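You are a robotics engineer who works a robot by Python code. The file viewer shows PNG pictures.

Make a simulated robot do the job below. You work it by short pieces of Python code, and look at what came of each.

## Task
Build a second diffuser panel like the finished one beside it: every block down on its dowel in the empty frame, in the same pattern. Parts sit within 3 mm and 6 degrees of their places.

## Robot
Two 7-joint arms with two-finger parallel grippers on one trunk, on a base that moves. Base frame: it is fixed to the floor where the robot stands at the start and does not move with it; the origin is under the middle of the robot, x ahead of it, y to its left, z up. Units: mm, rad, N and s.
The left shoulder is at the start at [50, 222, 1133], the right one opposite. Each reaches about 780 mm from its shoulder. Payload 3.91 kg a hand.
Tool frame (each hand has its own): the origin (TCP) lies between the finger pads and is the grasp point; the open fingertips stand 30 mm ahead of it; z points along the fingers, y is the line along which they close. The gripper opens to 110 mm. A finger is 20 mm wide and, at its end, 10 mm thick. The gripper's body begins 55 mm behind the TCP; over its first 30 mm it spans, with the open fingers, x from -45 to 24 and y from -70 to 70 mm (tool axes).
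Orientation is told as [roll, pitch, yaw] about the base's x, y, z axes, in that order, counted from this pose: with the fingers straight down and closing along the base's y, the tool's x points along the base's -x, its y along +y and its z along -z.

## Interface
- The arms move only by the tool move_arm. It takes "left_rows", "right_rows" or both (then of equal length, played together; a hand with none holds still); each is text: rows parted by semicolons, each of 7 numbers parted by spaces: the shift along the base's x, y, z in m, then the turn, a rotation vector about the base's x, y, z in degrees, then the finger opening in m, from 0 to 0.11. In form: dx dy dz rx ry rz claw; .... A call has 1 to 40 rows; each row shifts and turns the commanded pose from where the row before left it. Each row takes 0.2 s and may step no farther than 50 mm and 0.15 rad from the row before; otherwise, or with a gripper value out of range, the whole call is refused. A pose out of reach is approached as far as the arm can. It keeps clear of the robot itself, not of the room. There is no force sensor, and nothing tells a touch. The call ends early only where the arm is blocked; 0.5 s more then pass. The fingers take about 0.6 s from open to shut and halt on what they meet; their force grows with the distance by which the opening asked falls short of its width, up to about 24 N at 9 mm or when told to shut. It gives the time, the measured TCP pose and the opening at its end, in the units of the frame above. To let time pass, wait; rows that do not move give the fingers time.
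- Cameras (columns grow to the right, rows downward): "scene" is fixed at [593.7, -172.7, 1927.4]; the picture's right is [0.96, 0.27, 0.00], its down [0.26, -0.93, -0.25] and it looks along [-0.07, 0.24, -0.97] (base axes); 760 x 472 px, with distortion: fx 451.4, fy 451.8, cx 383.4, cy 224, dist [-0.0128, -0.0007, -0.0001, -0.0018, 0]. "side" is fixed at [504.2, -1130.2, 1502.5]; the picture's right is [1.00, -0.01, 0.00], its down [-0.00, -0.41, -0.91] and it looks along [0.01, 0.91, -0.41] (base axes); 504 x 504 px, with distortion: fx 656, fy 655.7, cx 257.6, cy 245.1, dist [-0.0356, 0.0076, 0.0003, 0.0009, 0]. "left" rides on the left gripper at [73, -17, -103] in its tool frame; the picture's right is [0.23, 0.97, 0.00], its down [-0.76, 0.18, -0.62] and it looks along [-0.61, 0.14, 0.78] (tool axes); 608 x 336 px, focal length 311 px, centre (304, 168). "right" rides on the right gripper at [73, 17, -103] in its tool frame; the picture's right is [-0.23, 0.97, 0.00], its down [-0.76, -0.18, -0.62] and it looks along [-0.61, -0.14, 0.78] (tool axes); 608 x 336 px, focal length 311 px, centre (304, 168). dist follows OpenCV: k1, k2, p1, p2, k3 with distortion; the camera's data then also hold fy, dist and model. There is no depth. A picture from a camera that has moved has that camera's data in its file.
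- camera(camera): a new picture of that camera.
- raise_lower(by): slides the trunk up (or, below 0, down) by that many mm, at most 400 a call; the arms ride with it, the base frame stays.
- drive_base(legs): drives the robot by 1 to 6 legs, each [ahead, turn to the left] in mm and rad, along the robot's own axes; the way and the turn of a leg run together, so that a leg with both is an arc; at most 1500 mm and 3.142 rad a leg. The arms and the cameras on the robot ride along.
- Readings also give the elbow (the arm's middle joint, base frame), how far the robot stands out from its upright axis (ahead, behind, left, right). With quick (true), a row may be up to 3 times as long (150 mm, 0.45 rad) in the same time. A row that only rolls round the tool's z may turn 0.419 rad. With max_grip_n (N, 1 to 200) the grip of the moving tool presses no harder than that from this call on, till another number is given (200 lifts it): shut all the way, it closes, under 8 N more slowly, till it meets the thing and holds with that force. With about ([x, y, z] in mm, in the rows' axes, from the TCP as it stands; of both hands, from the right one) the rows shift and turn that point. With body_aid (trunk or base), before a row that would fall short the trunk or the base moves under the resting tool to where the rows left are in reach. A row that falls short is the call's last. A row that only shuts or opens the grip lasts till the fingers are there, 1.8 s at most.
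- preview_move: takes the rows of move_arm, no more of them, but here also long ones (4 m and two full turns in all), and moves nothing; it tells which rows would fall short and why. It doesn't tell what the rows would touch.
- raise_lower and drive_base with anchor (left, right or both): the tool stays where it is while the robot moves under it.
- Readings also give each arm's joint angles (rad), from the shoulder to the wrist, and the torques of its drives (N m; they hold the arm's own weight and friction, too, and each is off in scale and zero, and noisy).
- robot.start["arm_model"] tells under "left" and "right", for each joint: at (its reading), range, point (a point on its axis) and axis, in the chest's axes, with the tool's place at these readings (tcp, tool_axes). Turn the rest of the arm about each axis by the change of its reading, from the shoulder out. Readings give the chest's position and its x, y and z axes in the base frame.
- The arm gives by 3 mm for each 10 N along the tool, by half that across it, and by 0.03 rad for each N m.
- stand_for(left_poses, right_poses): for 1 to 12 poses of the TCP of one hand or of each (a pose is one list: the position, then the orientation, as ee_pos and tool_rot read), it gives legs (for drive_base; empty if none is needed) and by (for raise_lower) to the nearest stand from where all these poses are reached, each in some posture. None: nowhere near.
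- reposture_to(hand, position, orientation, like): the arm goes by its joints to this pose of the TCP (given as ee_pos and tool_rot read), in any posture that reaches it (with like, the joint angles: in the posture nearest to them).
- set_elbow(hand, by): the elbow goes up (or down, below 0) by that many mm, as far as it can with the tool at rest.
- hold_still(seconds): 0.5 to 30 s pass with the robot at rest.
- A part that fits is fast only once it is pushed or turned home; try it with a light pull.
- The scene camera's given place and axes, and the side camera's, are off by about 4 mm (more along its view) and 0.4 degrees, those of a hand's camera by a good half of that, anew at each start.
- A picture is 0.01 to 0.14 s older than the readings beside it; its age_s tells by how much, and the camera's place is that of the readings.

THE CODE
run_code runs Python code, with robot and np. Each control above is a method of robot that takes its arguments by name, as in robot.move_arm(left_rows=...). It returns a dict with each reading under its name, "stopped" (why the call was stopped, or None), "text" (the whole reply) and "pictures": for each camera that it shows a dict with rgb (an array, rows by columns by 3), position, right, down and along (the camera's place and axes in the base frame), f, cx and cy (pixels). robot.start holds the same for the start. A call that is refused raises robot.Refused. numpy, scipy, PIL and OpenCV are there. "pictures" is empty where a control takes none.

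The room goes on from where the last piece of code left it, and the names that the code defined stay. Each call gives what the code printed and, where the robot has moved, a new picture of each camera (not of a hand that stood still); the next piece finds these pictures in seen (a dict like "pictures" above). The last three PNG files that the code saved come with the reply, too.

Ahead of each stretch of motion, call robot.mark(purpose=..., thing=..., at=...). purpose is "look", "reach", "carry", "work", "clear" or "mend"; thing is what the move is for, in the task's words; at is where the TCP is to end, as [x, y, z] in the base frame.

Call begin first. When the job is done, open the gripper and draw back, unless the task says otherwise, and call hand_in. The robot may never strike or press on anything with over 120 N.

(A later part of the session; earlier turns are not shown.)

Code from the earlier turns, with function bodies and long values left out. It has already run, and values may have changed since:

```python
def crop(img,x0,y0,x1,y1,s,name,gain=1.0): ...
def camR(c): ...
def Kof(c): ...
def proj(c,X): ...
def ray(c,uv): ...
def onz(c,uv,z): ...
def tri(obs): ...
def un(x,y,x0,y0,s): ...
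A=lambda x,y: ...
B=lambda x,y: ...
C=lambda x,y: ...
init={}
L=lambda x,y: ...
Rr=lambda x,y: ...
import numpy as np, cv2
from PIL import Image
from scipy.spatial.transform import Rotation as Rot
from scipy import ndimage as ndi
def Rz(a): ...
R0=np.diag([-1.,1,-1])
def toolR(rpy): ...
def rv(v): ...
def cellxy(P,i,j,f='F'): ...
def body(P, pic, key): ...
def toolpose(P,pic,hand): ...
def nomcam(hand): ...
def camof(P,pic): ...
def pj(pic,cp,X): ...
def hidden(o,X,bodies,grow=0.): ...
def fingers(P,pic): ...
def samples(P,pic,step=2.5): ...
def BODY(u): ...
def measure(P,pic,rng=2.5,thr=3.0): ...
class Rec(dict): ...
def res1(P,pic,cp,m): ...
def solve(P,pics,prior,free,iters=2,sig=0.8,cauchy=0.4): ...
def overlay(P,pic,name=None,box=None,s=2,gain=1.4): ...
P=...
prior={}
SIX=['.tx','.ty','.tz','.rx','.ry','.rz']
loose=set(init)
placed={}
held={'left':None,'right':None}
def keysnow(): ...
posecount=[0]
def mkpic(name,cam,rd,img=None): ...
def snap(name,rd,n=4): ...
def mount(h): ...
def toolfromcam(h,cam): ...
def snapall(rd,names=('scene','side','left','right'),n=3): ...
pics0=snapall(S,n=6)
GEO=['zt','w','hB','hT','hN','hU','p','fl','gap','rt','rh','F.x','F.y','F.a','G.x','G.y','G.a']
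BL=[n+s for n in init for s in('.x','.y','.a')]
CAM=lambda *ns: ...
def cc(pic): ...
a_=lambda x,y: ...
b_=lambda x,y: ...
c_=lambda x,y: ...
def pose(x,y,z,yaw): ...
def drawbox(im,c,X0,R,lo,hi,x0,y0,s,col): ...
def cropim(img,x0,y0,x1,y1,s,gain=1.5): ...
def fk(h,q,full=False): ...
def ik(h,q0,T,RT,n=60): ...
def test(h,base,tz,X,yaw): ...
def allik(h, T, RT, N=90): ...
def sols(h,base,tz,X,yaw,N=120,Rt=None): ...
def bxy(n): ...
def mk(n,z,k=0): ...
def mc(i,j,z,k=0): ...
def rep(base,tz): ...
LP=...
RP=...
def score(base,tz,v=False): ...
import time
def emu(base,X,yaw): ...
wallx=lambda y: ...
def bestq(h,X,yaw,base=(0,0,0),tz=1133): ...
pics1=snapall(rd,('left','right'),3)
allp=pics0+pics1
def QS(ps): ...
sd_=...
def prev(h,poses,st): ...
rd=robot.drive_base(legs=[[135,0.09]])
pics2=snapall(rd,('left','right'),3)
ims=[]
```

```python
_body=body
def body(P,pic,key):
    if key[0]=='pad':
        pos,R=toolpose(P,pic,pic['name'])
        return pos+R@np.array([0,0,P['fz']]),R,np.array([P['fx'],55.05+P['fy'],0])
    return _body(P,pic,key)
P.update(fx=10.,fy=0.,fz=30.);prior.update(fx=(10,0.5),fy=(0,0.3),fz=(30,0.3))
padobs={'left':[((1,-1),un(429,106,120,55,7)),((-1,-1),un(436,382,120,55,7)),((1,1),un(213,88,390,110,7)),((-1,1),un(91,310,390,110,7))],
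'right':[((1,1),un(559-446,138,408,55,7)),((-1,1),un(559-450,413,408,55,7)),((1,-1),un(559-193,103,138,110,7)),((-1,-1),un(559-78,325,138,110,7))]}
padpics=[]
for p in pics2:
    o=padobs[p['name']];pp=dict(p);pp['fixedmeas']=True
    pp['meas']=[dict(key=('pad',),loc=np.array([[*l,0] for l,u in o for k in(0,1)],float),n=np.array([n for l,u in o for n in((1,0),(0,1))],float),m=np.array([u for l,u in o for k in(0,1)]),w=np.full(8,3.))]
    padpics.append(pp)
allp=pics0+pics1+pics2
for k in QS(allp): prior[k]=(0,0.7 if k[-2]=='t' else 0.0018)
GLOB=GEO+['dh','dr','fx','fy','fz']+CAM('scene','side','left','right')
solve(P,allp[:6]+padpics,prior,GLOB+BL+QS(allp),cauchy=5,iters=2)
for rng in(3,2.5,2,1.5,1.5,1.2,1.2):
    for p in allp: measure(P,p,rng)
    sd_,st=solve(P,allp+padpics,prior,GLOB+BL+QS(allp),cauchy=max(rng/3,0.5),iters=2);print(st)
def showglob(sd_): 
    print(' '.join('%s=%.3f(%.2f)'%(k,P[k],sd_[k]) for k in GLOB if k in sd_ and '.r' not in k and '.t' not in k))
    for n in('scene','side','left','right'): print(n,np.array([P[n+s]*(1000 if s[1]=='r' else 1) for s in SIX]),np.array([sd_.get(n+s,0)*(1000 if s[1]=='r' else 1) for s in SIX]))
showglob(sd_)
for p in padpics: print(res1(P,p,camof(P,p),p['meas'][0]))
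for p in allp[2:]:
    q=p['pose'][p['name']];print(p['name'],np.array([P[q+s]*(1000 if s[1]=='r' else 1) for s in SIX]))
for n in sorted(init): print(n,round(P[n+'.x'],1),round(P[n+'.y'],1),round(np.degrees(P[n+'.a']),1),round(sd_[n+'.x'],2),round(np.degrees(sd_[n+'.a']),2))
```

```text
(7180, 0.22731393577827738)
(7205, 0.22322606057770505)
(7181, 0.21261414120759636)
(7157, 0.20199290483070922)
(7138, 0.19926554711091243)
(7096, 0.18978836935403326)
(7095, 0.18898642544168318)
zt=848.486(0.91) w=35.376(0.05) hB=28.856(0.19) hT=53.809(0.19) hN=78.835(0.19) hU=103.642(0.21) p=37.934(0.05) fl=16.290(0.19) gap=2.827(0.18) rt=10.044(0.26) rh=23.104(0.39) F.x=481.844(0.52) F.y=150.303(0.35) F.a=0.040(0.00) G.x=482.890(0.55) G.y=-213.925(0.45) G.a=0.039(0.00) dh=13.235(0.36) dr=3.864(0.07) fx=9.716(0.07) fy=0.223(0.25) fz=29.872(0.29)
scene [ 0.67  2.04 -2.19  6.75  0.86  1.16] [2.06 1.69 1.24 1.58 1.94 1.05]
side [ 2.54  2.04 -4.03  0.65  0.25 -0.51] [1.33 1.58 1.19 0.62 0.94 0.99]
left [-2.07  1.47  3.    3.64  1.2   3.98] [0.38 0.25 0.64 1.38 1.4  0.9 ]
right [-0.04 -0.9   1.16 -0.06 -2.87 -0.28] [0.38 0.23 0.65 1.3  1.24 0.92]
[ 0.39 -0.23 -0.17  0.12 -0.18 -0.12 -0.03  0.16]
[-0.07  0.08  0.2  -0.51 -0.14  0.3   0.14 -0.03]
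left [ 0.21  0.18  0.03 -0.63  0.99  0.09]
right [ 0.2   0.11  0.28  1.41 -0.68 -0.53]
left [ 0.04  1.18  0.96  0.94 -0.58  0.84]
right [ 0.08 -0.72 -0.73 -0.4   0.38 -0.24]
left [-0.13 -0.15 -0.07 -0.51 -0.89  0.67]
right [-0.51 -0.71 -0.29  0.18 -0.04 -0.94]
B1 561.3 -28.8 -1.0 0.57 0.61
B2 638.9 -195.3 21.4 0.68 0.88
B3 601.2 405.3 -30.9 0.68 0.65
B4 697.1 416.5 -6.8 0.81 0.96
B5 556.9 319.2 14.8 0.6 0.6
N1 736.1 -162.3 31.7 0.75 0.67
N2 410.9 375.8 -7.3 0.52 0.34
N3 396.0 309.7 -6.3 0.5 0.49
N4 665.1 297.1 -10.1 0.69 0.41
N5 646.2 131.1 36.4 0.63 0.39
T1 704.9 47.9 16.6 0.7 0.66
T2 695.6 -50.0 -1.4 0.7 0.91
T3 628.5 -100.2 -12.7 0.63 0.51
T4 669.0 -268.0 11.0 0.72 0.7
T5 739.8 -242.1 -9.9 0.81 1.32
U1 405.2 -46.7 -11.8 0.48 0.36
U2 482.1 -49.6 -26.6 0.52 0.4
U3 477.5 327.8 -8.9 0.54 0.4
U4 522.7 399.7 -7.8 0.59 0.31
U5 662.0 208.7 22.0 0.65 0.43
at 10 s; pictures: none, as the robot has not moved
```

```python
lib2=r'''
def boxpts(lo,hi,st=7.):
    ax=[np.linspace(l,h,max(2,int(np.ceil((h-l)/st))+1)) for l,h in zip(lo,hi)]
    G=np.stack(np.meshgrid(*ax,indexing='ij'),-1).reshape(-1,3)
    on=(np.isclose(G,lo)|np.isclose(G,hi)).any(1);return G[on]
def grippts(h,g):
    s=-1 if h=='left' else 1;p=[]
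    for k in(-1,1):
        for lo,hi in(((-10,g/2,0),(10,g/2+10,30)),((-12,g/2,-55),(12,g/2+15,0))):
            b=boxpts(lo,hi,10);b[:,1]*=k;p.append(b)
    p.append(boxpts((-24,-56,-100),(24,56,-55),14));p.append(boxpts((-46,-22,-95),(-24,22,-58),14))
    p.append(boxpts((66,18*s-16,-130),(100,18*s+16,-96),17))
    p.append(np.array([[r*np.cos(a),r*np.sin(a),z] for z,r in((-110,38),(-150,38),(-190,45),(-220,40)) for a in np.arange(0,6.28,.4)]))
    return np.vstack(p)
def heldpts(n):
    Rl=rv([P[n+'.hrx'],P[n+'.hry'],P[n+'.hrz']])
    return np.array([P[n+'.hx'],P[n+'.hy'],P[n+'.hz']])+boxpts((-18,-18,0),(18,18,P['h'+n[0]]+.5),12)@Rl.T
def obstacles(skip=()):
    return [(k,body(P,None,k)) for k in keysnow() if k[0]!='held' and k not in skip]
def clearance(pts,pos,R,obs):
    X=pos+pts@R.T;lo=X.min(0);hi=X.max(0)
    best=((wallx(X[:,1])+1.5-X[:,0]).min(),'wall');t=lo[2]-P['zt']
    if t<best[0]: best=(t,'table')
    for k,(c,Rb,hf) in obs:
        rr=np.hypot(hf[0],hf[1])
        if c[2]+hf[2]+best[0]<lo[2] or c[0]+rr+best[0]<lo[0] or c[0]-rr-best[0]>hi[0] or c[1]+rr+best[0]<lo[1] or c[1]-rr-best[0]>hi[1]: continue
        d=np.abs((X-c)@Rb)-hf
        sd=(np.linalg.norm(np.maximum(d,0),axis=1)+np.minimum(d.max(1),0)).min()
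        if sd<best[0]: best=(sd,k)
    return best
def bez(a,b,c,n=30):
    t=np.linspace(0,1,n)[:,None];return (1-t)**2*a+2*t*(1-t)*b+t*t*c
def curve(S,E,z1,zc,z2,f1,f2):
    S1=np.r_[S[:2],z1];Sc=np.r_[S[:2],zc];Ec=np.r_[E[:2],zc];E1=np.r_[E[:2],z2]
    a=Sc+(Ec-Sc)*f1;b=Ec+(Sc-Ec)*f2
    ln=lambda p,q:np.linspace(p,q,12)
    X=np.vstack([ln(S,S1),bez(S1,Sc,a),ln(a,b),bez(b,Ec,E1),ln(E1,E)])
    s=np.r_[0,np.cumsum(np.linalg.norm(np.diff(X,axis=0),axis=1)+1e-9)]
    s1=s[11];s2=s[-12]
    u=np.linspace(0,s[-1],max(3,int(s[-1]/2.)))
    X=np.stack([np.interp(u,s,X[:,i]) for i in range(3)],1)
    w=np.clip((u-s1)/max(s2-s1,1e-6),0,1);w=0.5*w+0.5*w*w*(3-2*w)
    return X,w
def Rint(Ra,Rb,w): return rv(Rot.from_matrix(Rb@Ra.T).as_rotvec()*w)@Ra
def plan(h,S,Ra,E,Rb,pts,obs,marg=16,minup=(12,12)):
    # lowest rounded arch that keeps the margin
    S=np.array(S,float);E=np.array(E,float);best=None
    def zfree(X,R,up):
        z=X[2]+up
        while z<X[2]+200:
            c=clearance(pts,np.r_[X[:2],z],R,obs)
            if c[0]>=8 or c[1]=='wall': break
            z+=4
        return z
    za=zfree(S,Ra,minup[0]);zb=zfree(E,Rb,minup[1])
    cands=[]
    for zc in np.arange(max(za,zb)+(15 if za>zb else 10),max(za,zb)+200,10.):
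        for k1 in(0,.35,.65):
            for k2 in(0,.35,.65):
                for f1,f2 in((.5,.5),(.3,.7),(.7,.3),(.25,.25)):
                    z1=za+(zc-za)*k1;z2=zb+(zc-zb)*k2
                    X,w=curve(S,E,z1,zc,z2,f1,f2)
                    cands.append((len(X)*2+25*(k1+k2)+(30 if f1+f2<.9 else 0)+zc*0.3+600/(zc-z1+5)+600/(zc-z2+5),X,w))
    cands.sort(key=lambda c:c[0])
    for cost,X,w in cands:
        ok=True;mn=(99,None)
        idx=np.where((w>0)&(w<1))[0][::4]
        for i in idx[np.argsort(np.abs((np.arange(len(idx))*0.618)%1-.5))]:
            dev=min(np.linalg.norm(X[i,:2]-S[:2]),np.linalg.norm(X[i,:2]-E[:2]))
            c=clearance(pts,X[i],Rint(Ra,Rb,w[i]),obs)
            if c[0]<min(marg if c[1]!='wall' else 11,6+0.7*dev): ok=False;break
            if dev>15 and c[0]<mn[0]: mn=c
        if ok: return X,w,mn
    raise RuntimeError('no path')
def timing(X,w,ang,vmax=44.,acc=15.,vend=4.,vcap=None):
    ds=np.linalg.norm(np.diff(X,axis=0),axis=1)+1e-6;n=len(ds)
    v=np.minimum(vmax,0.135*ds/np.maximum(np.abs(np.diff(w))*ang,1e-9))
    t=np.diff(X,axis=0)/ds[:,None];k=np.r_[0,np.linalg.norm(np.diff(t,axis=0),axis=1)]/ds
    v=np.minimum(v,np.sqrt(22/np.maximum(ndi.uniform_filter1d(k,7),1e-6)))
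    if vcap is not None: v=np.minimum(v,vcap[1:])
    v[0]=min(v[0],7);v[-1]=min(v[-1],vend)
    for i in range(1,n): v[i]=min(v[i],np.sqrt(v[i-1]**2+2*acc*ds[i]))
    for i in range(n-2,-1,-1): v[i]=min(v[i],np.sqrt(v[i+1]**2+2*acc*0.6*ds[i]))
    T=np.r_[0,np.cumsum(ds/v)];N=int(np.ceil(T[-1]));tt=np.linspace(0,T[-1],N+1)
    return np.stack([np.interp(tt,T,X[:,i]) for i in range(3)],1),np.interp(tt,T,w)
def torows(X,w,Ra,Rb,claw):
    rvv=np.degrees(Rot.from_matrix(Rb@Ra.T).as_rotvec());rows=[]
    claw=np.broadcast_to(claw,(len(X)-1,))
    for i in range(1,len(X)):
        rows.append(' '.join('%.6f'%v for v in[*((X[i]-X[i-1])/1000),*(rvv*(w[i]-w[i-1])),claw[i-1]/1000]))
    return rows
def angof(Ra,Rb): return Rot.from_matrix(Rb@Ra.T).magnitude()
def line(S,Ra,E,Rb,f=0.3,**kw):
    # down (or up) a line; the sideways shift and the turn are done in the first part f
    S=np.array(S,float);E=np.array(E,float);u=np.linspace(0,1,max(6,int(np.linalg.norm(E-S)/0.7)))
    w=np.clip(u/f,0,1);w=w*w*(3-2*w)
    X=np.c_[S[:2]+(E-S)[:2]*w[:,None],S[2]+(E[2]-S[2])*u]
    return X,w
'''
open('lib2.py','w').write(lib2);exec(lib2)
def snapall(rd,names,n=3):
    cams={}
    for name in names:
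        cs=[robot.camera(camera=name)['pictures'][name] for _ in range(n)]
        img=np.mean([c['rgb'] for c in cs],0); c=dict(cs[-1]); c['rgb']=np.round(img).astype(np.uint8);cams[name]=(c,img)
    tool={};pose={};elbow={}
    for h in('left','right'):
        t,R=np.array(rd[h+'_ee_pos'],float),toolR(rd[h+'_tool_rot']);pose[h]='none'
        if h in names:
            t2,R2=toolfromcam(h,cams[h][0]);t=0.65*t+0.35*t2;R=Rint(R,R2,0.45)
            q='q%d'%posecount[0];posecount[0]+=1;pose[h]=q
            for s in SIX: P[q+s]=0.;prior[q+s]=(0,0.5 if s[1]=='t' else 0.0013)
        tool[h]=(t,R,rd[h+'_gripper_width']);elbow[h]=np.array(rd[h+'_elbow'],float)
    out=[]
    for name in names:
        c,img=cams[name]
        pic=dict(name=name,cam=c,R=camR(c),keys=keysnow(),tool=tool,pose=pose,elbow=elbow,img=img.astype(np.float32),rd={k:v for k,v in rd.items() if k not in('pictures','text')})
        if name in('left','right'): pic['pl'],pic['Rl']=mount(name)
        out.append(pic)
    return out
est={p['name']:toolpose(P,p,p['name']) for p in pics2}
DEPTH={'B':17,'T':19,'N':19,'U':19}
def grasppose(n,k,tilt=0.):
    R=Rz(P[n+'.a']+k*np.pi/2)@R0@rv([0,tilt,0])
    top=P['zt']+P['h'+n[0]];d=DEPTH[n[0]]
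    gp=np.array([P[n+'.x'],P[n+'.y'],top-d/2])
    return gp-R[:,2]*(30-d/2),R
KK={'B1':0,'B2':0,'B3':1,'B4':1,'B5':0,'T1':0,'T2':0,'T3':0,'T4':0,'T5':0,'N1':-1,'N2':0,'N3':0,'N4':0,'N5':0,'U1':0,'U2':0,'U3':0,'U4':0,'U5':0}
HAND={n:('right' if P[n+'.y']<0 else 'left') for n in KK}
for n in sorted(KK):
    E,R=grasppose(n,KK[n]);print(n,HAND[n],E,clearance(grippts(HAND[n],54),E,R,obstacles([('blk',n)])))
for t in(-0.25,-0.15,0.15,0.25):
    E,R=grasppose('N1',-1,t);print(t,E,R[:,2],clearance(grippts('right',54),E,R,obstacles([('blk','N1')])))
```

```text
B1 right [561.31 -28.79 890.34] (11.85563392151812, 'table')
B2 right [ 638.92 -195.35  890.34] (11.85563392151812, 'table')
B3 left [601.17 405.34 890.34] (-1.6231199989077645, ('blk', 'U4'))
B4 left [697.11 416.46 890.34] (11.85563392151812, 'table')
B5 left [556.92 319.25 890.34] (7.995313823609997, ('blk', 'U4'))
N1 right [ 736.1  -162.29  938.32] (2.0510543271687993, 'wall')
N2 left [410.86 375.79 938.32] (12.528893585187223, ('blk', 'N3'))
N3 left [395.98 309.66 938.32] (12.641684172600662, ('blk', 'N2'))
N4 left [665.09 297.09 938.32] (21.988420785539255, ('blk', 'U5'))
N5 left [646.16 131.09 938.32] (25.357982810596027, ('blk', 'U5'))
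T1 left [704.93  47.91 913.29] (34.80855954981962, 'table')
T2 right [695.56 -49.98 913.29] (34.80855954981962, 'table')
T3 right [ 628.46 -100.16  913.29] (30.212150240095507, ('blk', 'T2'))
T4 right [ 669.04 -267.97  913.29] (23.48057382314332, ('blk', 'B2'))
T5 right [ 739.8  -242.12  913.29] (12.303871053203466, 'wall')
U1 right [405.2  -46.72 963.13] (40.93174583556519, ('ref', 0, 0))
U2 right [482.13 -49.6  963.13] (33.75539896527412, ('ref', 0, 2))
U3 left [477.49 327.81 963.13] (21.566040890188486, ('blk', 'U4'))
U4 left [522.74 399.75 963.13] (21.74795081972011, ('blk', 'U3'))
U5 left [662.04 208.75 963.13] (23.096584531012113, ('blk', 'N5'))
-0.25 [ 733.43 -157.97  937.68] [ 0.13 -0.21 -0.97] (11.654333209048104, 'wall')
-0.15 [ 734.49 -159.68  938.09] [ 0.08 -0.13 -0.99] (7.76210731323431, 'wall')
0.15 [ 737.71 -164.89  938.09] [-0.08  0.13 -0.99] (-6.718066095224003, 'wall')
0.25 [ 738.77 -166.6   937.68] [-0.13  0.21 -0.97] (-12.31847863385633, 'wall')
at 10 s; pictures: none, as the robot has not moved
```

```python
for t in(0.15,0.2,0.25):
    E,R=grasppose('B3',1,t);print(t,E,R[:,2],clearance(grippts('left',52),E,R,obstacles([('blk','B3')])))
log=[]
def rpy(R): return Rot.from_matrix(R@R0).as_euler('xyz')
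def run(h,rows,check=True):
    global rd
    assert len(rows)<=40,len(rows)
    txt=';'.join(rows)
    if check:
        t=robot.preview_move(**{h+'_rows':txt})['text']
        if 'every row is in reach' not in t: raise RuntimeError(t)
    rd=robot.move_arm(**{h+'_rows':txt})
    est[h]=(np.array(rd[h+'_ee_pos'],float),toolR(rd[h+'_tool_rot']))
    if rd['stopped']: print('STOPPED',rd['stopped']);print(rd['text']);raise RuntimeError('stopped')
    return rd
def status(h,E=None,R=None):
    s='%s t=%.1f pos %s w=%.1f elbow %s chest z %.0f q %s'%(h,rd['clock'],est[h][0],rd[h+'_gripper_width'],np.round(rd[h+'_elbow']),rd['chest position'][2],np.round(rd[h+'_joint angles'],2))
    if E is not None: s+='\n   err %s rot mrad %s'%(est[h][0]-E,1000*Rot.from_matrix(est[h][1]@R.T).as_rotvec())
    print(s)
h='right';n='B1'
E,Rb=grasppose(n,0);S_,Ra=est[h]
X,w=line(S_,Ra,E,Rb,0.5);X,w=timing(X,w,angof(Ra,Rb))
claw=np.interp(np.arange(len(X)-1),[0,3],[90,54])
print(len(X),min((clearance(grippts(h,g),x,Rint(Ra,Rb,ww),obstacles([('blk',n)])) for x,ww,g in zip(X[1:],w[1:],claw)),key=lambda c:c[0]))
robot.mark(purpose='reach',thing='brown block',at=list(map(float,E)))
run(h,torows(X,w,Ra,Rb,claw));status(h,E,Rb)
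pk=snapall(rd,(h,))[0]
overlay(P,pk,'a.png',(0,0,608,260),2.5)
print(rd['text'])
```

```text
0.15 [602.82 408.09 890.1 ] [-0.08 -0.13 -0.99] (9.594892130711049, ('blk', 'U4'))
0.2 [603.37 409.   889.91] [-0.1  -0.17 -0.98] (10.03837470191695, 'table')
0.25 [603.9  409.9  889.67] [-0.13 -0.21 -0.97] (9.645838744432467, 'table')
9 (11.85563392151812, 'table')
right t=12.3 pos [561.3 -29.3 891.3] w=53.5 elbow [ 490. -298. 1160.] chest z 1135 q [ 1.67  0.45 -1.87  1.77 -1.54  1.3  -1.74]
   err [-0.01 -0.51  0.96] rot mrad [-2.09 -5.97  3.21]
clock: 12.3
left_ee_pos: [555.1, 318.5, 1069.6]
left_tool_rot: [-0.003, 0.001, 0.268]
left_gripper_width: 110.2
left_joint angles: [2.11, 0.93, -1.888, 1.689, -1.243, 1.655, -2.241]
left_joint torques: [11.35, -2.61, 5.62, -1.66, 0.05, 0.01, -0.03]
left_elbow: [316.0, 471.1, 1226.8]
right_ee_pos: [561.3, -29.3, 891.3]
right_tool_rot: [-0.002, -0.006, -0.014]
right_gripper_width: 53.5
right_joint angles: [1.67, 0.454, -1.871, 1.77, -1.536, 1.304, -1.738]
right_joint torques: [16.77, 1.51, 5.6, -0.03, 0.15, -0.1, 0.1]
right_elbow: [490.1, -297.8, 1159.9]
right joints allow a turn about the tool's z of: [4.712, -1.222]
trunk travel left (down, up): [-374.0, 108.0]
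robot x, y, heading: [135.3, 6.0, 0.088]
stands out: [494.0, 293.0, 518.0, 399.0]
chest position: [136.3, 5.8, 1134.8]
chest axes: [[0.9959, 0.0904, 0.0], [-0.0904, 0.9959, 0.0], [0.0, 0.0, 1.0]]
at 12 s; pictures: scene, right, side, a.png
```

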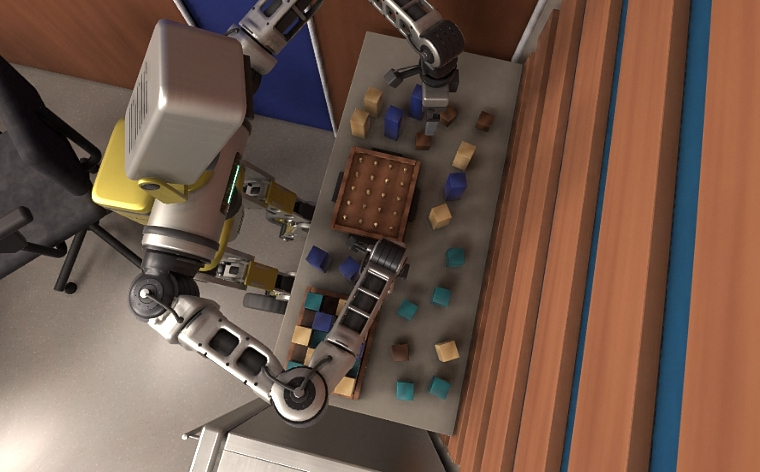

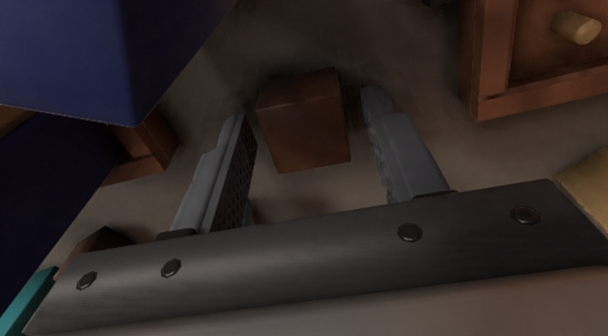

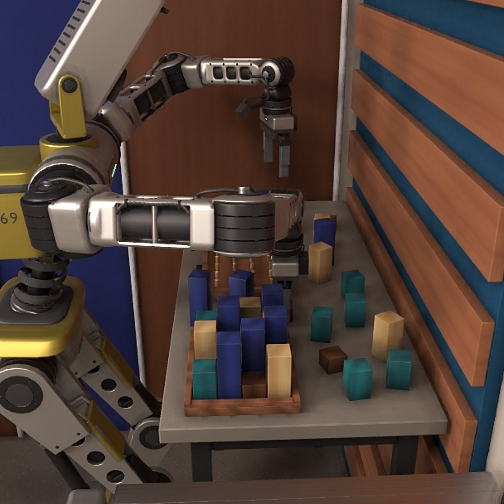

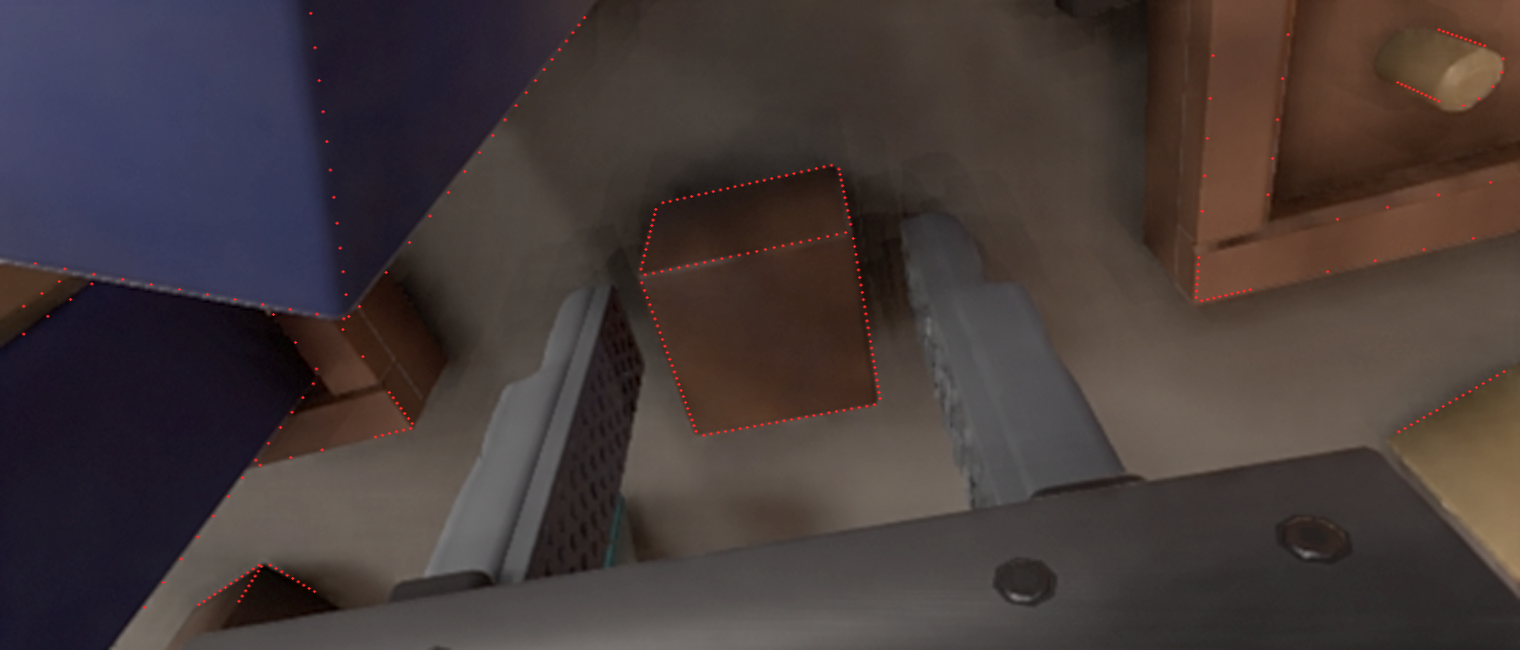

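```python
HK=['.hx','.hy','.hz','.hrx','.hry','.hrz']
def fitlocal(pic,extra=(),rngs=(4,3,2,1.5,1.5)):
    fr=QS([pic])+list(extra)
    for rng in rngs:
        measure(P,pic,rng,2.0);s,st=solve(P,[pic],prior,fr,cauchy=max(rng/3,0.5),iters=2)
    est[pic['name']]=toolpose(P,pic,pic['name'])
    return s,st
def fitglobal(rngs=(2,1.5),last=None):
    ps=allp if last is None else allp[:8]+allp[8:][-last:]
    fr=set(GLOB+BL+QS(ps))
    for p in ps:
        for k in p['keys']:
            if k[0]=='held': fr|={k[1]+s for s in HK}
            if k[0]=='put': fr|={'c%d%d'%k[1:]+s for s in('.x','.y','.z','.a')}
    for rng in rngs:
        for p in ps: measure(P,p,rng,2.0 if p['name'] in('left','right') else 3.)
        s,st=solve(P,ps+padpics,prior,sorted(fr),cauchy=max(rng/3,0.5),iters=2)
    return s,st
def qoff(p):
    q=p['pose'][p['name']];return np.array([P[q+s]*(1000 if s[1]=='r' else 1) for s in SIX])
def sethold(h,n,pose):
    pos,R=pose;t=R.T@(np.array([P[n+'.x'],P[n+'.y'],P['zt']+P['h'+n[0]]])-pos)
    dn=R.T@np.array([0,0,-1.]);pitch=np.arctan2(dn[0],dn[2])
    for s,v,sd in zip(HK,[t[0],0,t[2],0,pitch,0],[0.7,0.25,0.3,0.003,0.005,0.004]): P[n+s]=v;prior[n+s]=(v,sd)
    loose.discard(n);held[h]=n
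def inhand(n): return np.array([P[n+s]*(1000 if 'r' in s else 1) for s in HK])
def placepose(n,i,j,k,dz):
    # tool pose that puts the held block's bottom dz above its seat
    Rl=rv([P[n+'.hrx'],P[n+'.hry'],P[n+'.hrz']])
    R=Rz(P['F.a']+k*np.pi/2)@R0@Rl.T
    bot=np.array([P[n+'.hx'],P[n+'.hy'],P[n+'.hz']])+Rl@np.array([0,0,P['h'+n[0]]])
    return np.r_[cellxy(P,i,j),P['zt']+P['fl']+dz]-R@bot,R
def blockerr(n,i,j,pose):
    pos,R=pose;Rl=rv([P[n+'.hrx'],P[n+'.hry'],P[n+'.hrz']])
    bot=pos+R@(np.array([P[n+'.hx'],P[n+'.hy'],P[n+'.hz']])+Rl@np.array([0,0,P['h'+n[0]]]))
    e=rpy(R@Rl);e[2]=(e[2]-P['F.a']+np.pi/4)%(np.pi/2)-np.pi/4
    return bot-np.r_[cellxy(P,i,j),P['zt']+P['fl']],e*1000
def hoverdz(i,j):
    m=P['dh']
    for (a,b),nn in placed.items():
        if abs(a-i)<=1 and abs(b-j)<=1: m=max(m,P['h'+nn[0]])
    return m+9
print(fitlocal(pk,['B1.x','B1.y','B1.a'])[1],qoff(pk));allp.append(pk)
s_,st=fitglobal();showglob(s_);print(st,qoff(pk),bxy('B1'))
est[h]=toolpose(P,pk,h);gp=est[h]
robot.mark(purpose='carry',thing='brown block',at=list(map(float,[*cellxy(P,3,0),907])))
run(h,['0 0 0 0 0 0 0']);status(h)
sethold(h,n,gp);print(inhand(n))
pg=snapall(rd,(h,))[0];print(fitlocal(pg,[n+s for s in HK])[1],qoff(pg),inhand(n))
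overlay(P,pg,'a.png',(0,0,608,260),2.5)
E,Rb=placepose(n,3,0,0,hoverdz(3,0));S_,Ra=est[h]
t0=time.time();X,w,mn=plan(h,S_,Ra,E,Rb,np.vstack([grippts(h,36),heldpts(n)]),obstacles());X,w=timing(X,w,angof(Ra,Rb));print(X,mn,time.time()-t0)
```

```text
(323, 0.24997447297741388) [-0.02  0.52 -0.24 -0.28  1.24  0.14]
zt=848.686(0.82) w=35.374(0.05) hB=28.791(0.16) hT=53.804(0.18) hN=78.830(0.18) hU=103.639(0.19) p=37.916(0.05) fl=16.200(0.18) gap=2.834(0.17) rt=10.151(0.22) rh=23.165(0.27) F.x=481.879(0.46) F.y=150.099(0.31) F.a=0.041(0.00) G.x=482.801(0.49) G.y=-213.993(0.39) G.a=0.039(0.00) dh=13.405(0.31) dr=3.850(0.06) fx=9.721(0.07) fy=0.244(0.24) fz=29.873(0.29)
scene [ 0.6   1.97 -2.23  6.77  0.85  0.95] [2.05 1.68 1.21 1.58 1.94 1.02]
side [ 2.07  2.2  -4.07  0.61 -0.05 -0.33] [1.26 1.42 1.18 0.62 0.92 0.97]
left [-2.02  1.52  2.94  3.67  1.52  4.01] [0.37 0.25 0.64 1.37 1.38 0.9 ]
right [-0.01 -0.91  1.13 -0.04 -2.96 -0.3 ] [0.37 0.2  0.64 1.09 1.08 0.86]
(7480, 0.1973904400395762) [ 0.01  0.27 -0.17  0.09 -0.01  0.16] (561.0794967903267, -28.809644716738926)
right t=13.4 pos [561.3 -29.3 891.5] w=35.2 elbow [ 490. -298. 1160.] chest z 1135 q [ 1.67  0.45 -1.87  1.77 -1.54  1.3  -1.74]
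[ 0.27  0.   13.39  0.    5.3   0.  ]
(281, 0.27308332371049815) [ 0.02  0.29 -0.18  0.3  -0.28  0.05] [ 0.4   0.29 13.53 -0.8   3.79  3.35]
[[561.3  -29.01 891.07]
 [561.3  -29.01 902.15]
 [557.18 -24.75 924.96]
 [541.    -8.06 944.79]
 [514.13  19.68 956.6 ]
 [485.55  49.17 960.99]
 [460.11  75.42 961.43]
 [440.38  95.78 958.02]
 [428.21 108.34 947.97]
 [426.95 109.64 935.12]
 [426.95 109.64 929.61]] (17.361412486839352, ('blk', 'U2')) 0.11399149894714355
at 13 s; pictures: scene, right, side, a.png
```

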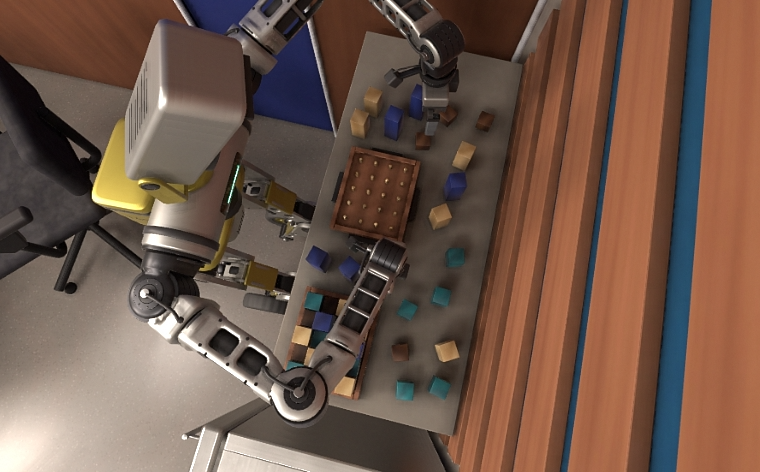

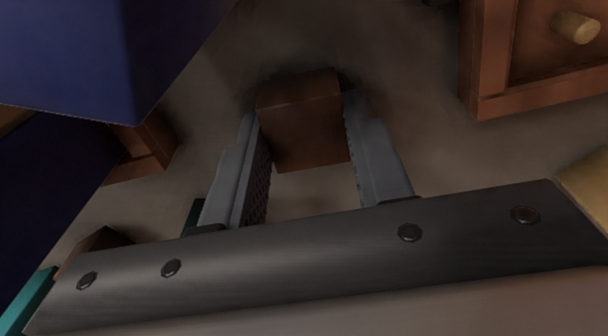

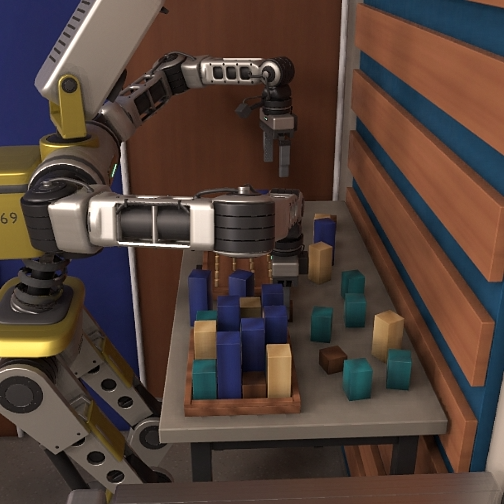

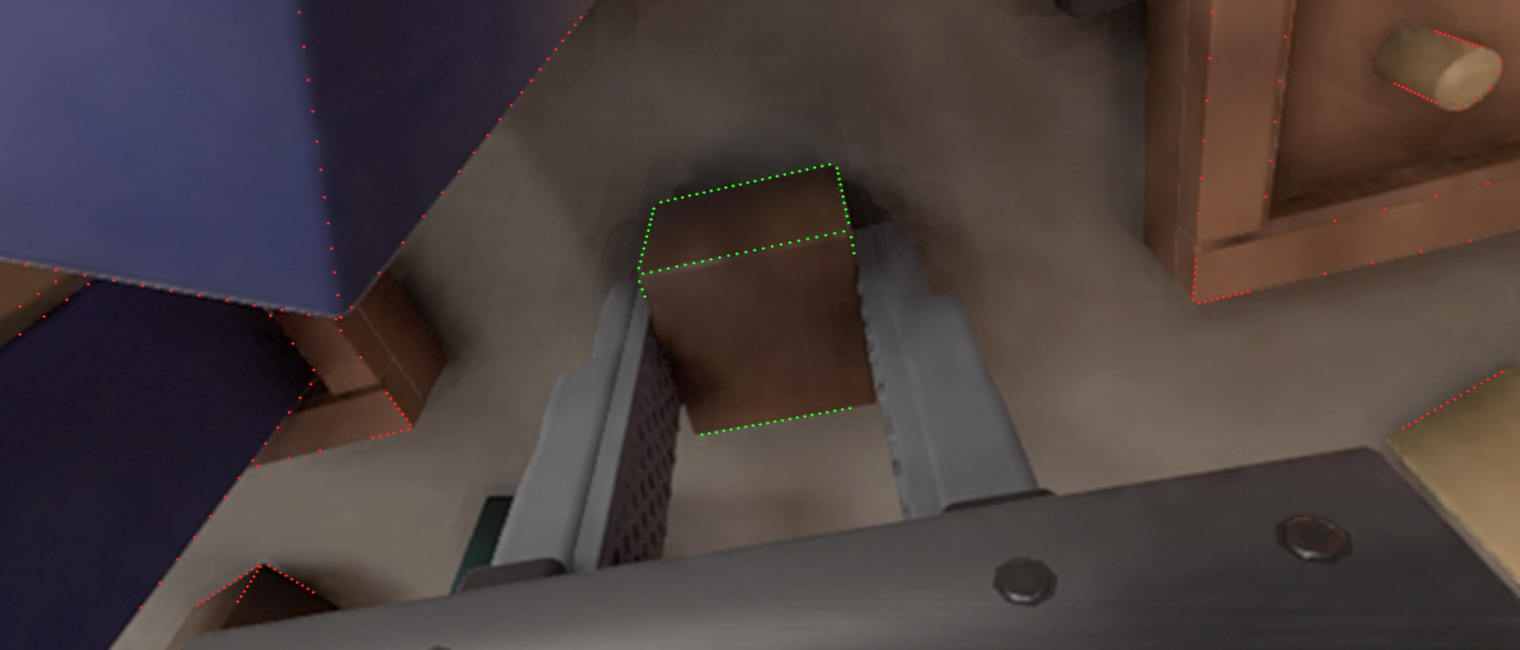

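```python
run(h,torows(X,w,Ra,Rb,0));status(h,E,Rb)
ph=snapall(rd,(h,))[0];print(fitlocal(ph,[n+s for s in HK])[1],qoff(ph),inhand(n));print(blockerr(n,3,0,est[h]))
allp+=[pg,ph]
s_,st=fitglobal();showglob(s_);est[h]=toolpose(P,ph,h);print(st,qoff(ph),inhand(n),blockerr(n,3,0,est[h]))
overlay(P,ph,'a.png',(0,0,608,260),2.5)
```

```text
right t=15.8 pos [427.8 109.  928.7] w=35.2 elbow [ 496. -164. 1183.] chest z 1133 q [ 1.76 -0.   -1.77  1.83 -1.44  1.34 -1.29]
   err [ 0.85 -0.64 -0.91] rot mrad [-1.1  -2.25 -8.02]
(535, 0.253228214534287) [-0.18 -0.13 -0.04  0.05 -0.12  0.79] [ 0.41  0.16 13.52 -1.22  5.02  2.87]
(array([ 0.74, -0.26, 21.86]), array([-0.97,  0.36, -5.78]))
zt=848.757(0.44) w=35.376(0.04) hB=28.805(0.14) hT=53.818(0.17) hN=78.881(0.16) hU=103.716(0.17) p=37.920(0.04) fl=16.152(0.18) gap=2.974(0.13) rt=10.007(0.16) rh=23.302(0.19) F.x=481.926(0.33) F.y=150.088(0.25) F.a=0.040(0.00) G.x=482.796(0.37) G.y=-214.075(0.33) G.a=0.039(0.00) dh=13.594(0.24) dr=3.953(0.03) fx=9.729(0.06) fy=0.270(0.16) fz=29.821(0.27)
scene [ 0.48  1.99 -2.03  6.9   0.77  1.05] [2.03 1.65 1.16 1.57 1.93 0.99]
side [ 2.05  1.98 -3.85  0.64 -0.05 -0.22] [1.18 1.26 1.1  0.61 0.89 0.95]
left [-2.01  1.53  2.8   3.48  1.6   4.09] [0.28 0.24 0.39 1.35 1.36 0.89]
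right [ 0.03 -1.    0.98 -0.15 -3.48 -0.23] [0.24 0.16 0.34 0.9  0.87 0.76]
(8305, 0.19677900321441352) [-0.15 -0.14  0.1   0.13  0.13  0.15] [ 0.41  0.19 13.45 -1.32  4.33  4.62] (array([ 0.75, -0.25, 22.03]), array([-0.78, -0.09, -7.56]))
at 16 s; pictures: scene, right, side, a.png
```

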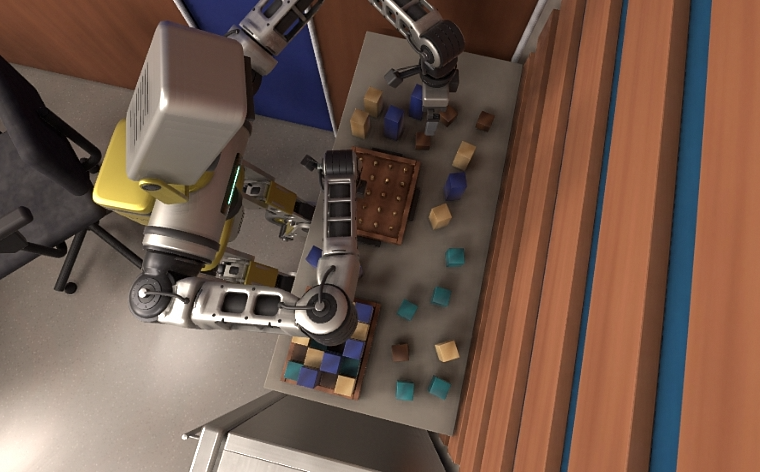

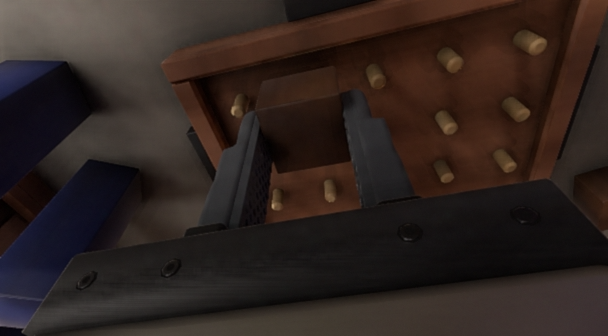

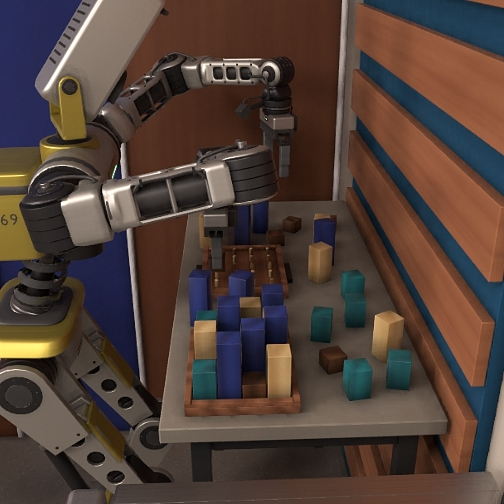

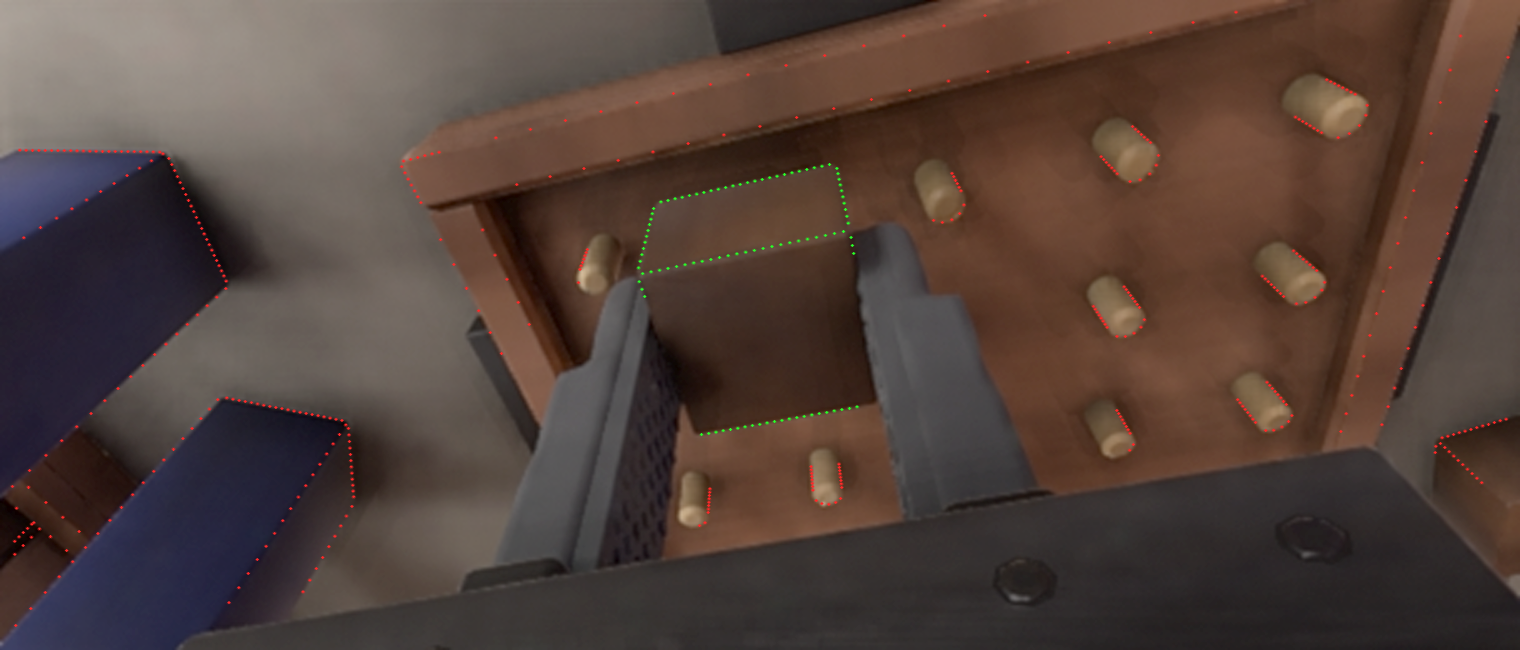

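```python
def insert(h,n,i,j,k,press=2.0):
    E,Rb=placepose(n,i,j,k,-press);S_,Ra=est[h]
    L_=S_[2]-E[2]
    X,w=line(S_,Ra,E,Rb,min(0.5,5/L_))
    hz=X[:,2]-E[2]-press
    vcap=np.where((hz<P['dh']+5)|(S_[2]-X[:,2]<14),6.,24.)
    X,w=timing(X,w,angof(Ra,Rb),vend=3,vcap=vcap)
    robot.mark(purpose='carry',thing=NAME[n[0]]+' onto its dowel',at=list(map(float,E)))
    run(h,torows(X,w,Ra,Rb,0));status(h,E,Rb)
    return E,Rb
NAME={'B':'brown block','T':'teal block','N':'tan block','U':'blue block'}
tq0=np.array(rd[h+'_joint torques'])
E,Rb=insert(h,n,3,0,0)
print(tq0,rd[h+'_joint torques'])
old=inhand(n)
pi_=snapall(rd,(h,))[0];print(fitlocal(pi_)[1],qoff(pi_),inhand(n));print(blockerr(n,3,0,est[h]))
overlay(P,pi_,'a.png',(0,0,608,260),2.5)
```

```text
right t=17.0 pos [427.1 109.  907.4] w=35.2 elbow [ 498. -162. 1171.] chest z 1133 q [ 1.72 -0.02 -1.81  1.82 -1.49  1.31 -1.28]
   err [ 0.13 -0.76  2.23] rot mrad [-1.64 -0.75  2.3 ]
[13.35  1.51  5.24 -0.54 -0.01 -0.16  0.11] [11.23, 1.91, 3.8, -0.02, 0.06, -0.28, 0.07]
(435, 0.25369241110196) [-0.64  0.54  0.04  0.02  0.57 -1.2 ] [ 0.41  0.19 13.45 -1.32  4.33  4.62]
(array([-0.65, -0.24, -0.04]), array([-1.22, -0.26,  0.62]))
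at 17 s; pictures: scene, right, side, a.png
```

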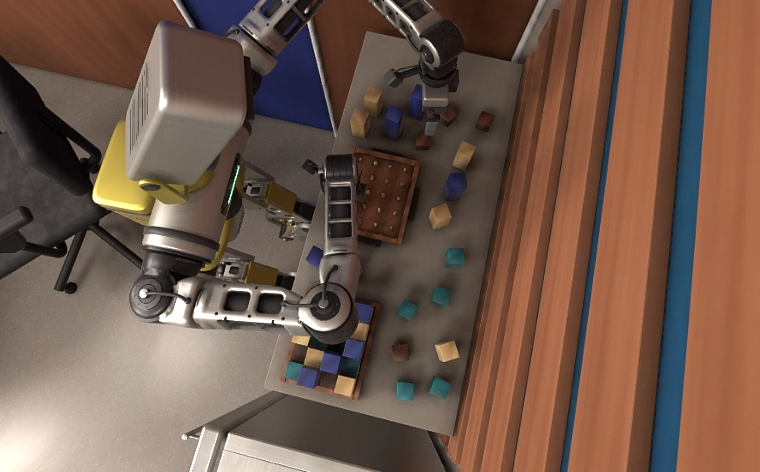

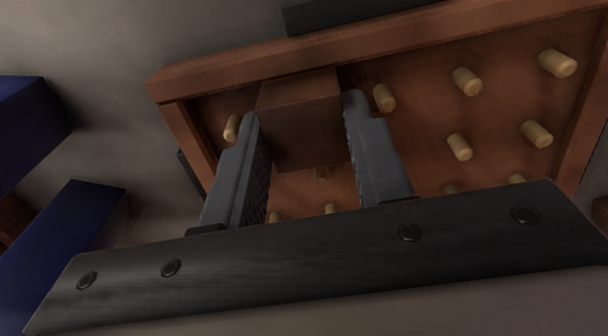

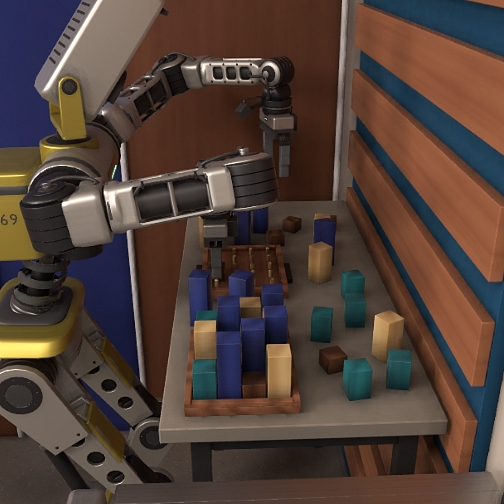

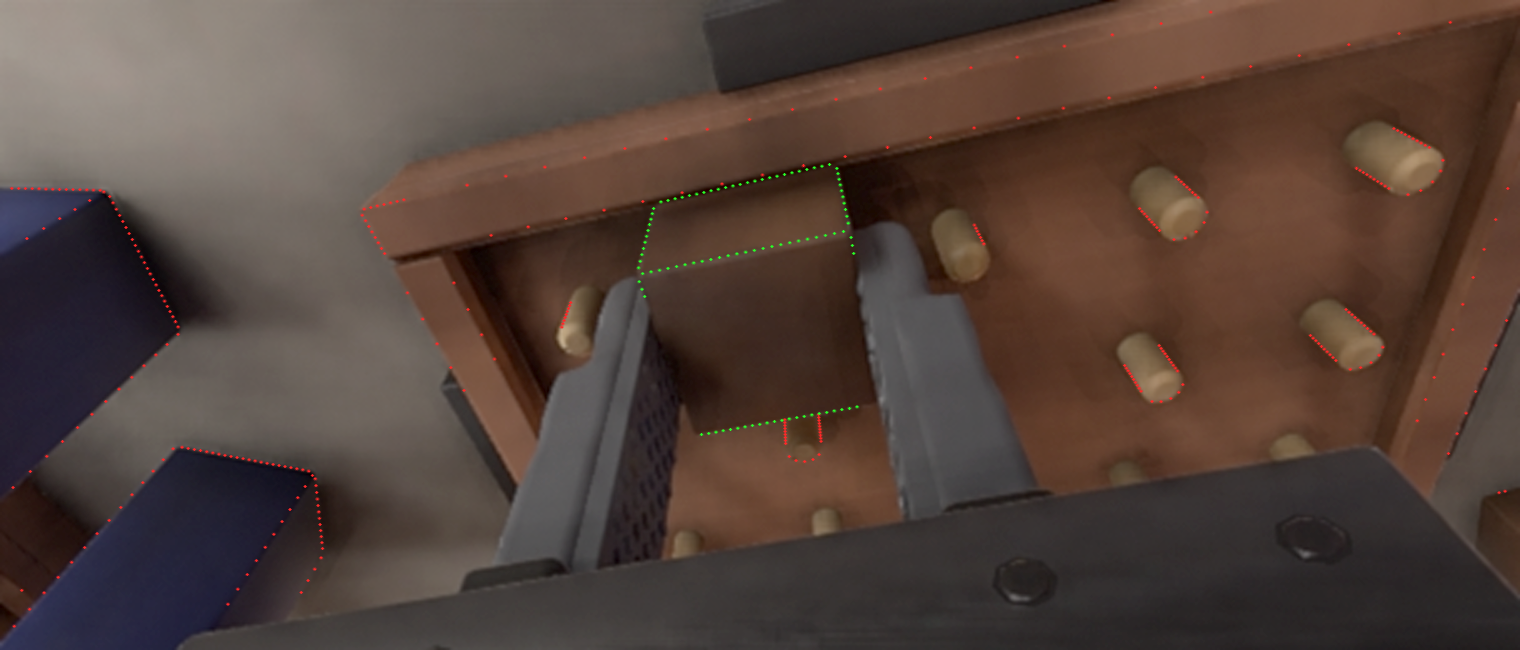

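```python
allp.append(pi_)
robot.mark(purpose='work',thing='press the brown block home and try it with a light pull',at=list(map(float,est[h][0])))
run(h,['0 0 -0.002 0 0 0 0','0 0 -0.002 0 0 0 0']);status(h);print(rd[h+'_joint torques'])
p_=snapall(rd,(h,))[0];fitlocal(p_);print(blockerr(n,3,0,est[h]))
run(h,['0 0 0.003 0 0 0 0','0 0 0.003 0 0 0 0','0 0 0.002 0 0 0 0']);status(h);print(rd[h+'_joint torques'])
p_=snapall(rd,(h,))[0];fitlocal(p_);print(blockerr(n,3,0,est[h]))
overlay(P,p_,'a.png',(0,0,608,260),2.5)
```

```text
right t=17.6 pos [427.1 109.  907.4] w=35.2 elbow [ 498. -162. 1171.] chest z 1133 q [ 1.72 -0.02 -1.81  1.82 -1.49  1.31 -1.28]
[8.31, -0.18, 1.09, -0.34, -0.2, -0.52, 0.11]
(array([-0.64, -0.18, -0.11]), array([-0.87, -0.55, -0.03]))
right t=18.5 pos [427.  109.7 907.3] w=35.2 elbow [ 498. -162. 1171.] chest z 1132 q [ 1.72 -0.02 -1.81  1.83 -1.49  1.31 -1.28]
[14.34, 2.16, 5.7, -0.36, 0.22, -0.09, 0.05]
(array([-0.64, -0.21,  0.36]), array([-1.58,  0.52,  0.6 ]))
at 19 s; pictures: scene, side, a.png
```

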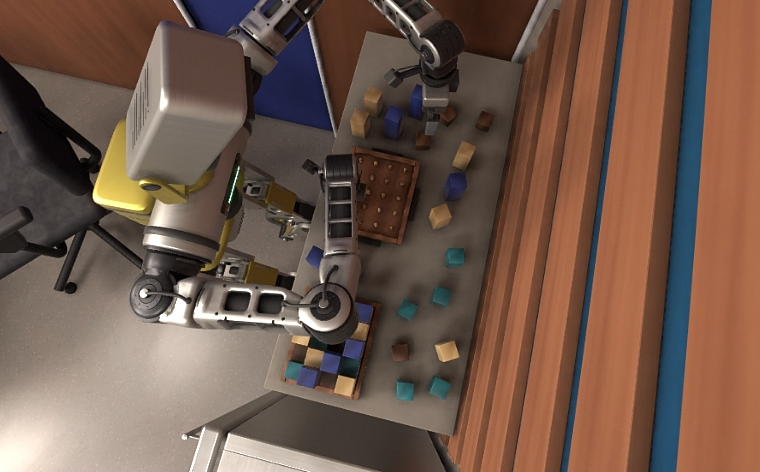

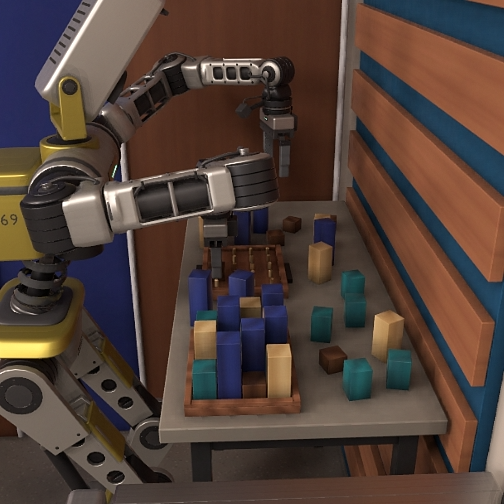

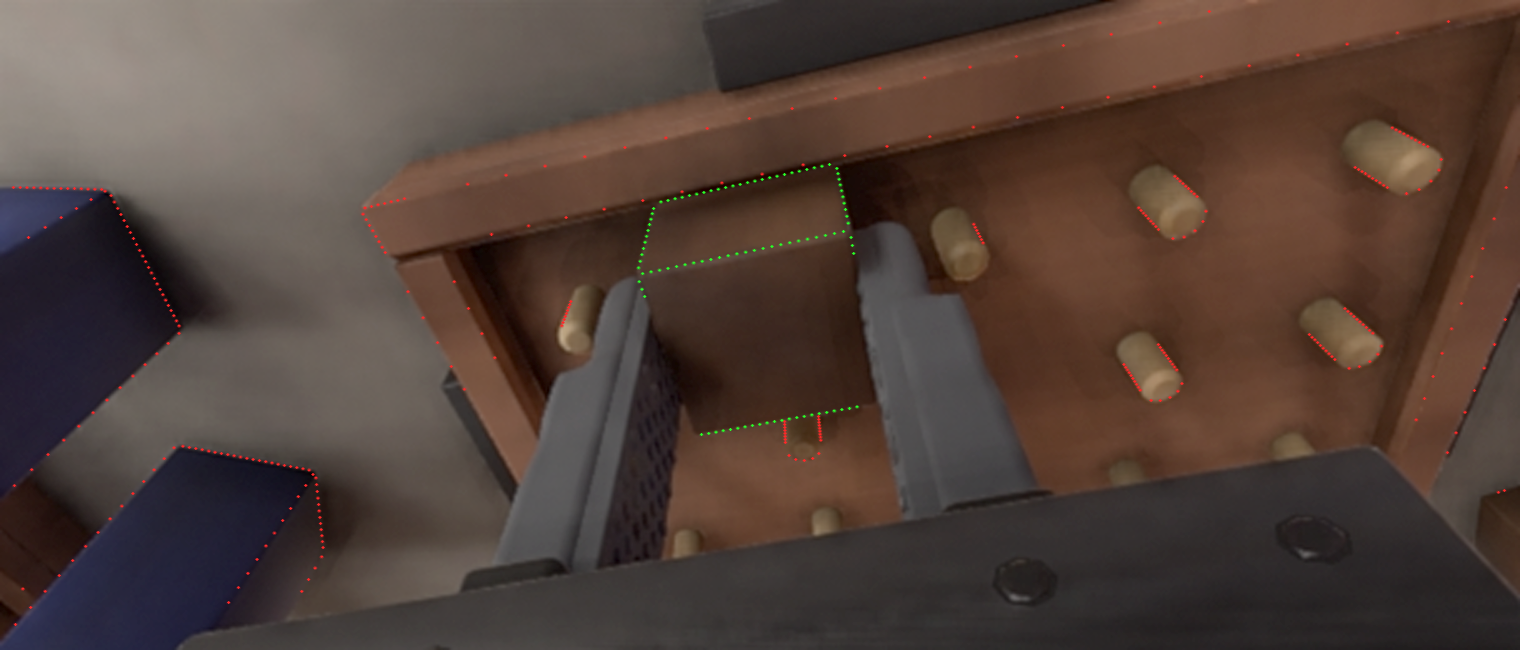

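```python
run(h,['0 0 0.002 0 0 0 0']);status(h);print(rd[h+'_joint torques'])
p_=snapall(rd,(h,))[0];fitlocal(p_);print(blockerr(n,3,0,est[h]))
overlay(P,p_,'a.png',(150,0,458,200),4)
```

```text
right t=19.2 pos [425.2 109.3 910.3] w=35.2 elbow [ 496. -162. 1173.] chest z 1132 q [ 1.72 -0.01 -1.8   1.83 -1.48  1.31 -1.28]
[13.47, 1.34, 5.47, -0.31, 0.45, -0.15, 0.1]
(array([-0.9 , -0.22,  3.05]), array([-0.57, -2.03, -0.45]))
at 19 s; pictures: scene, side, a.png
```

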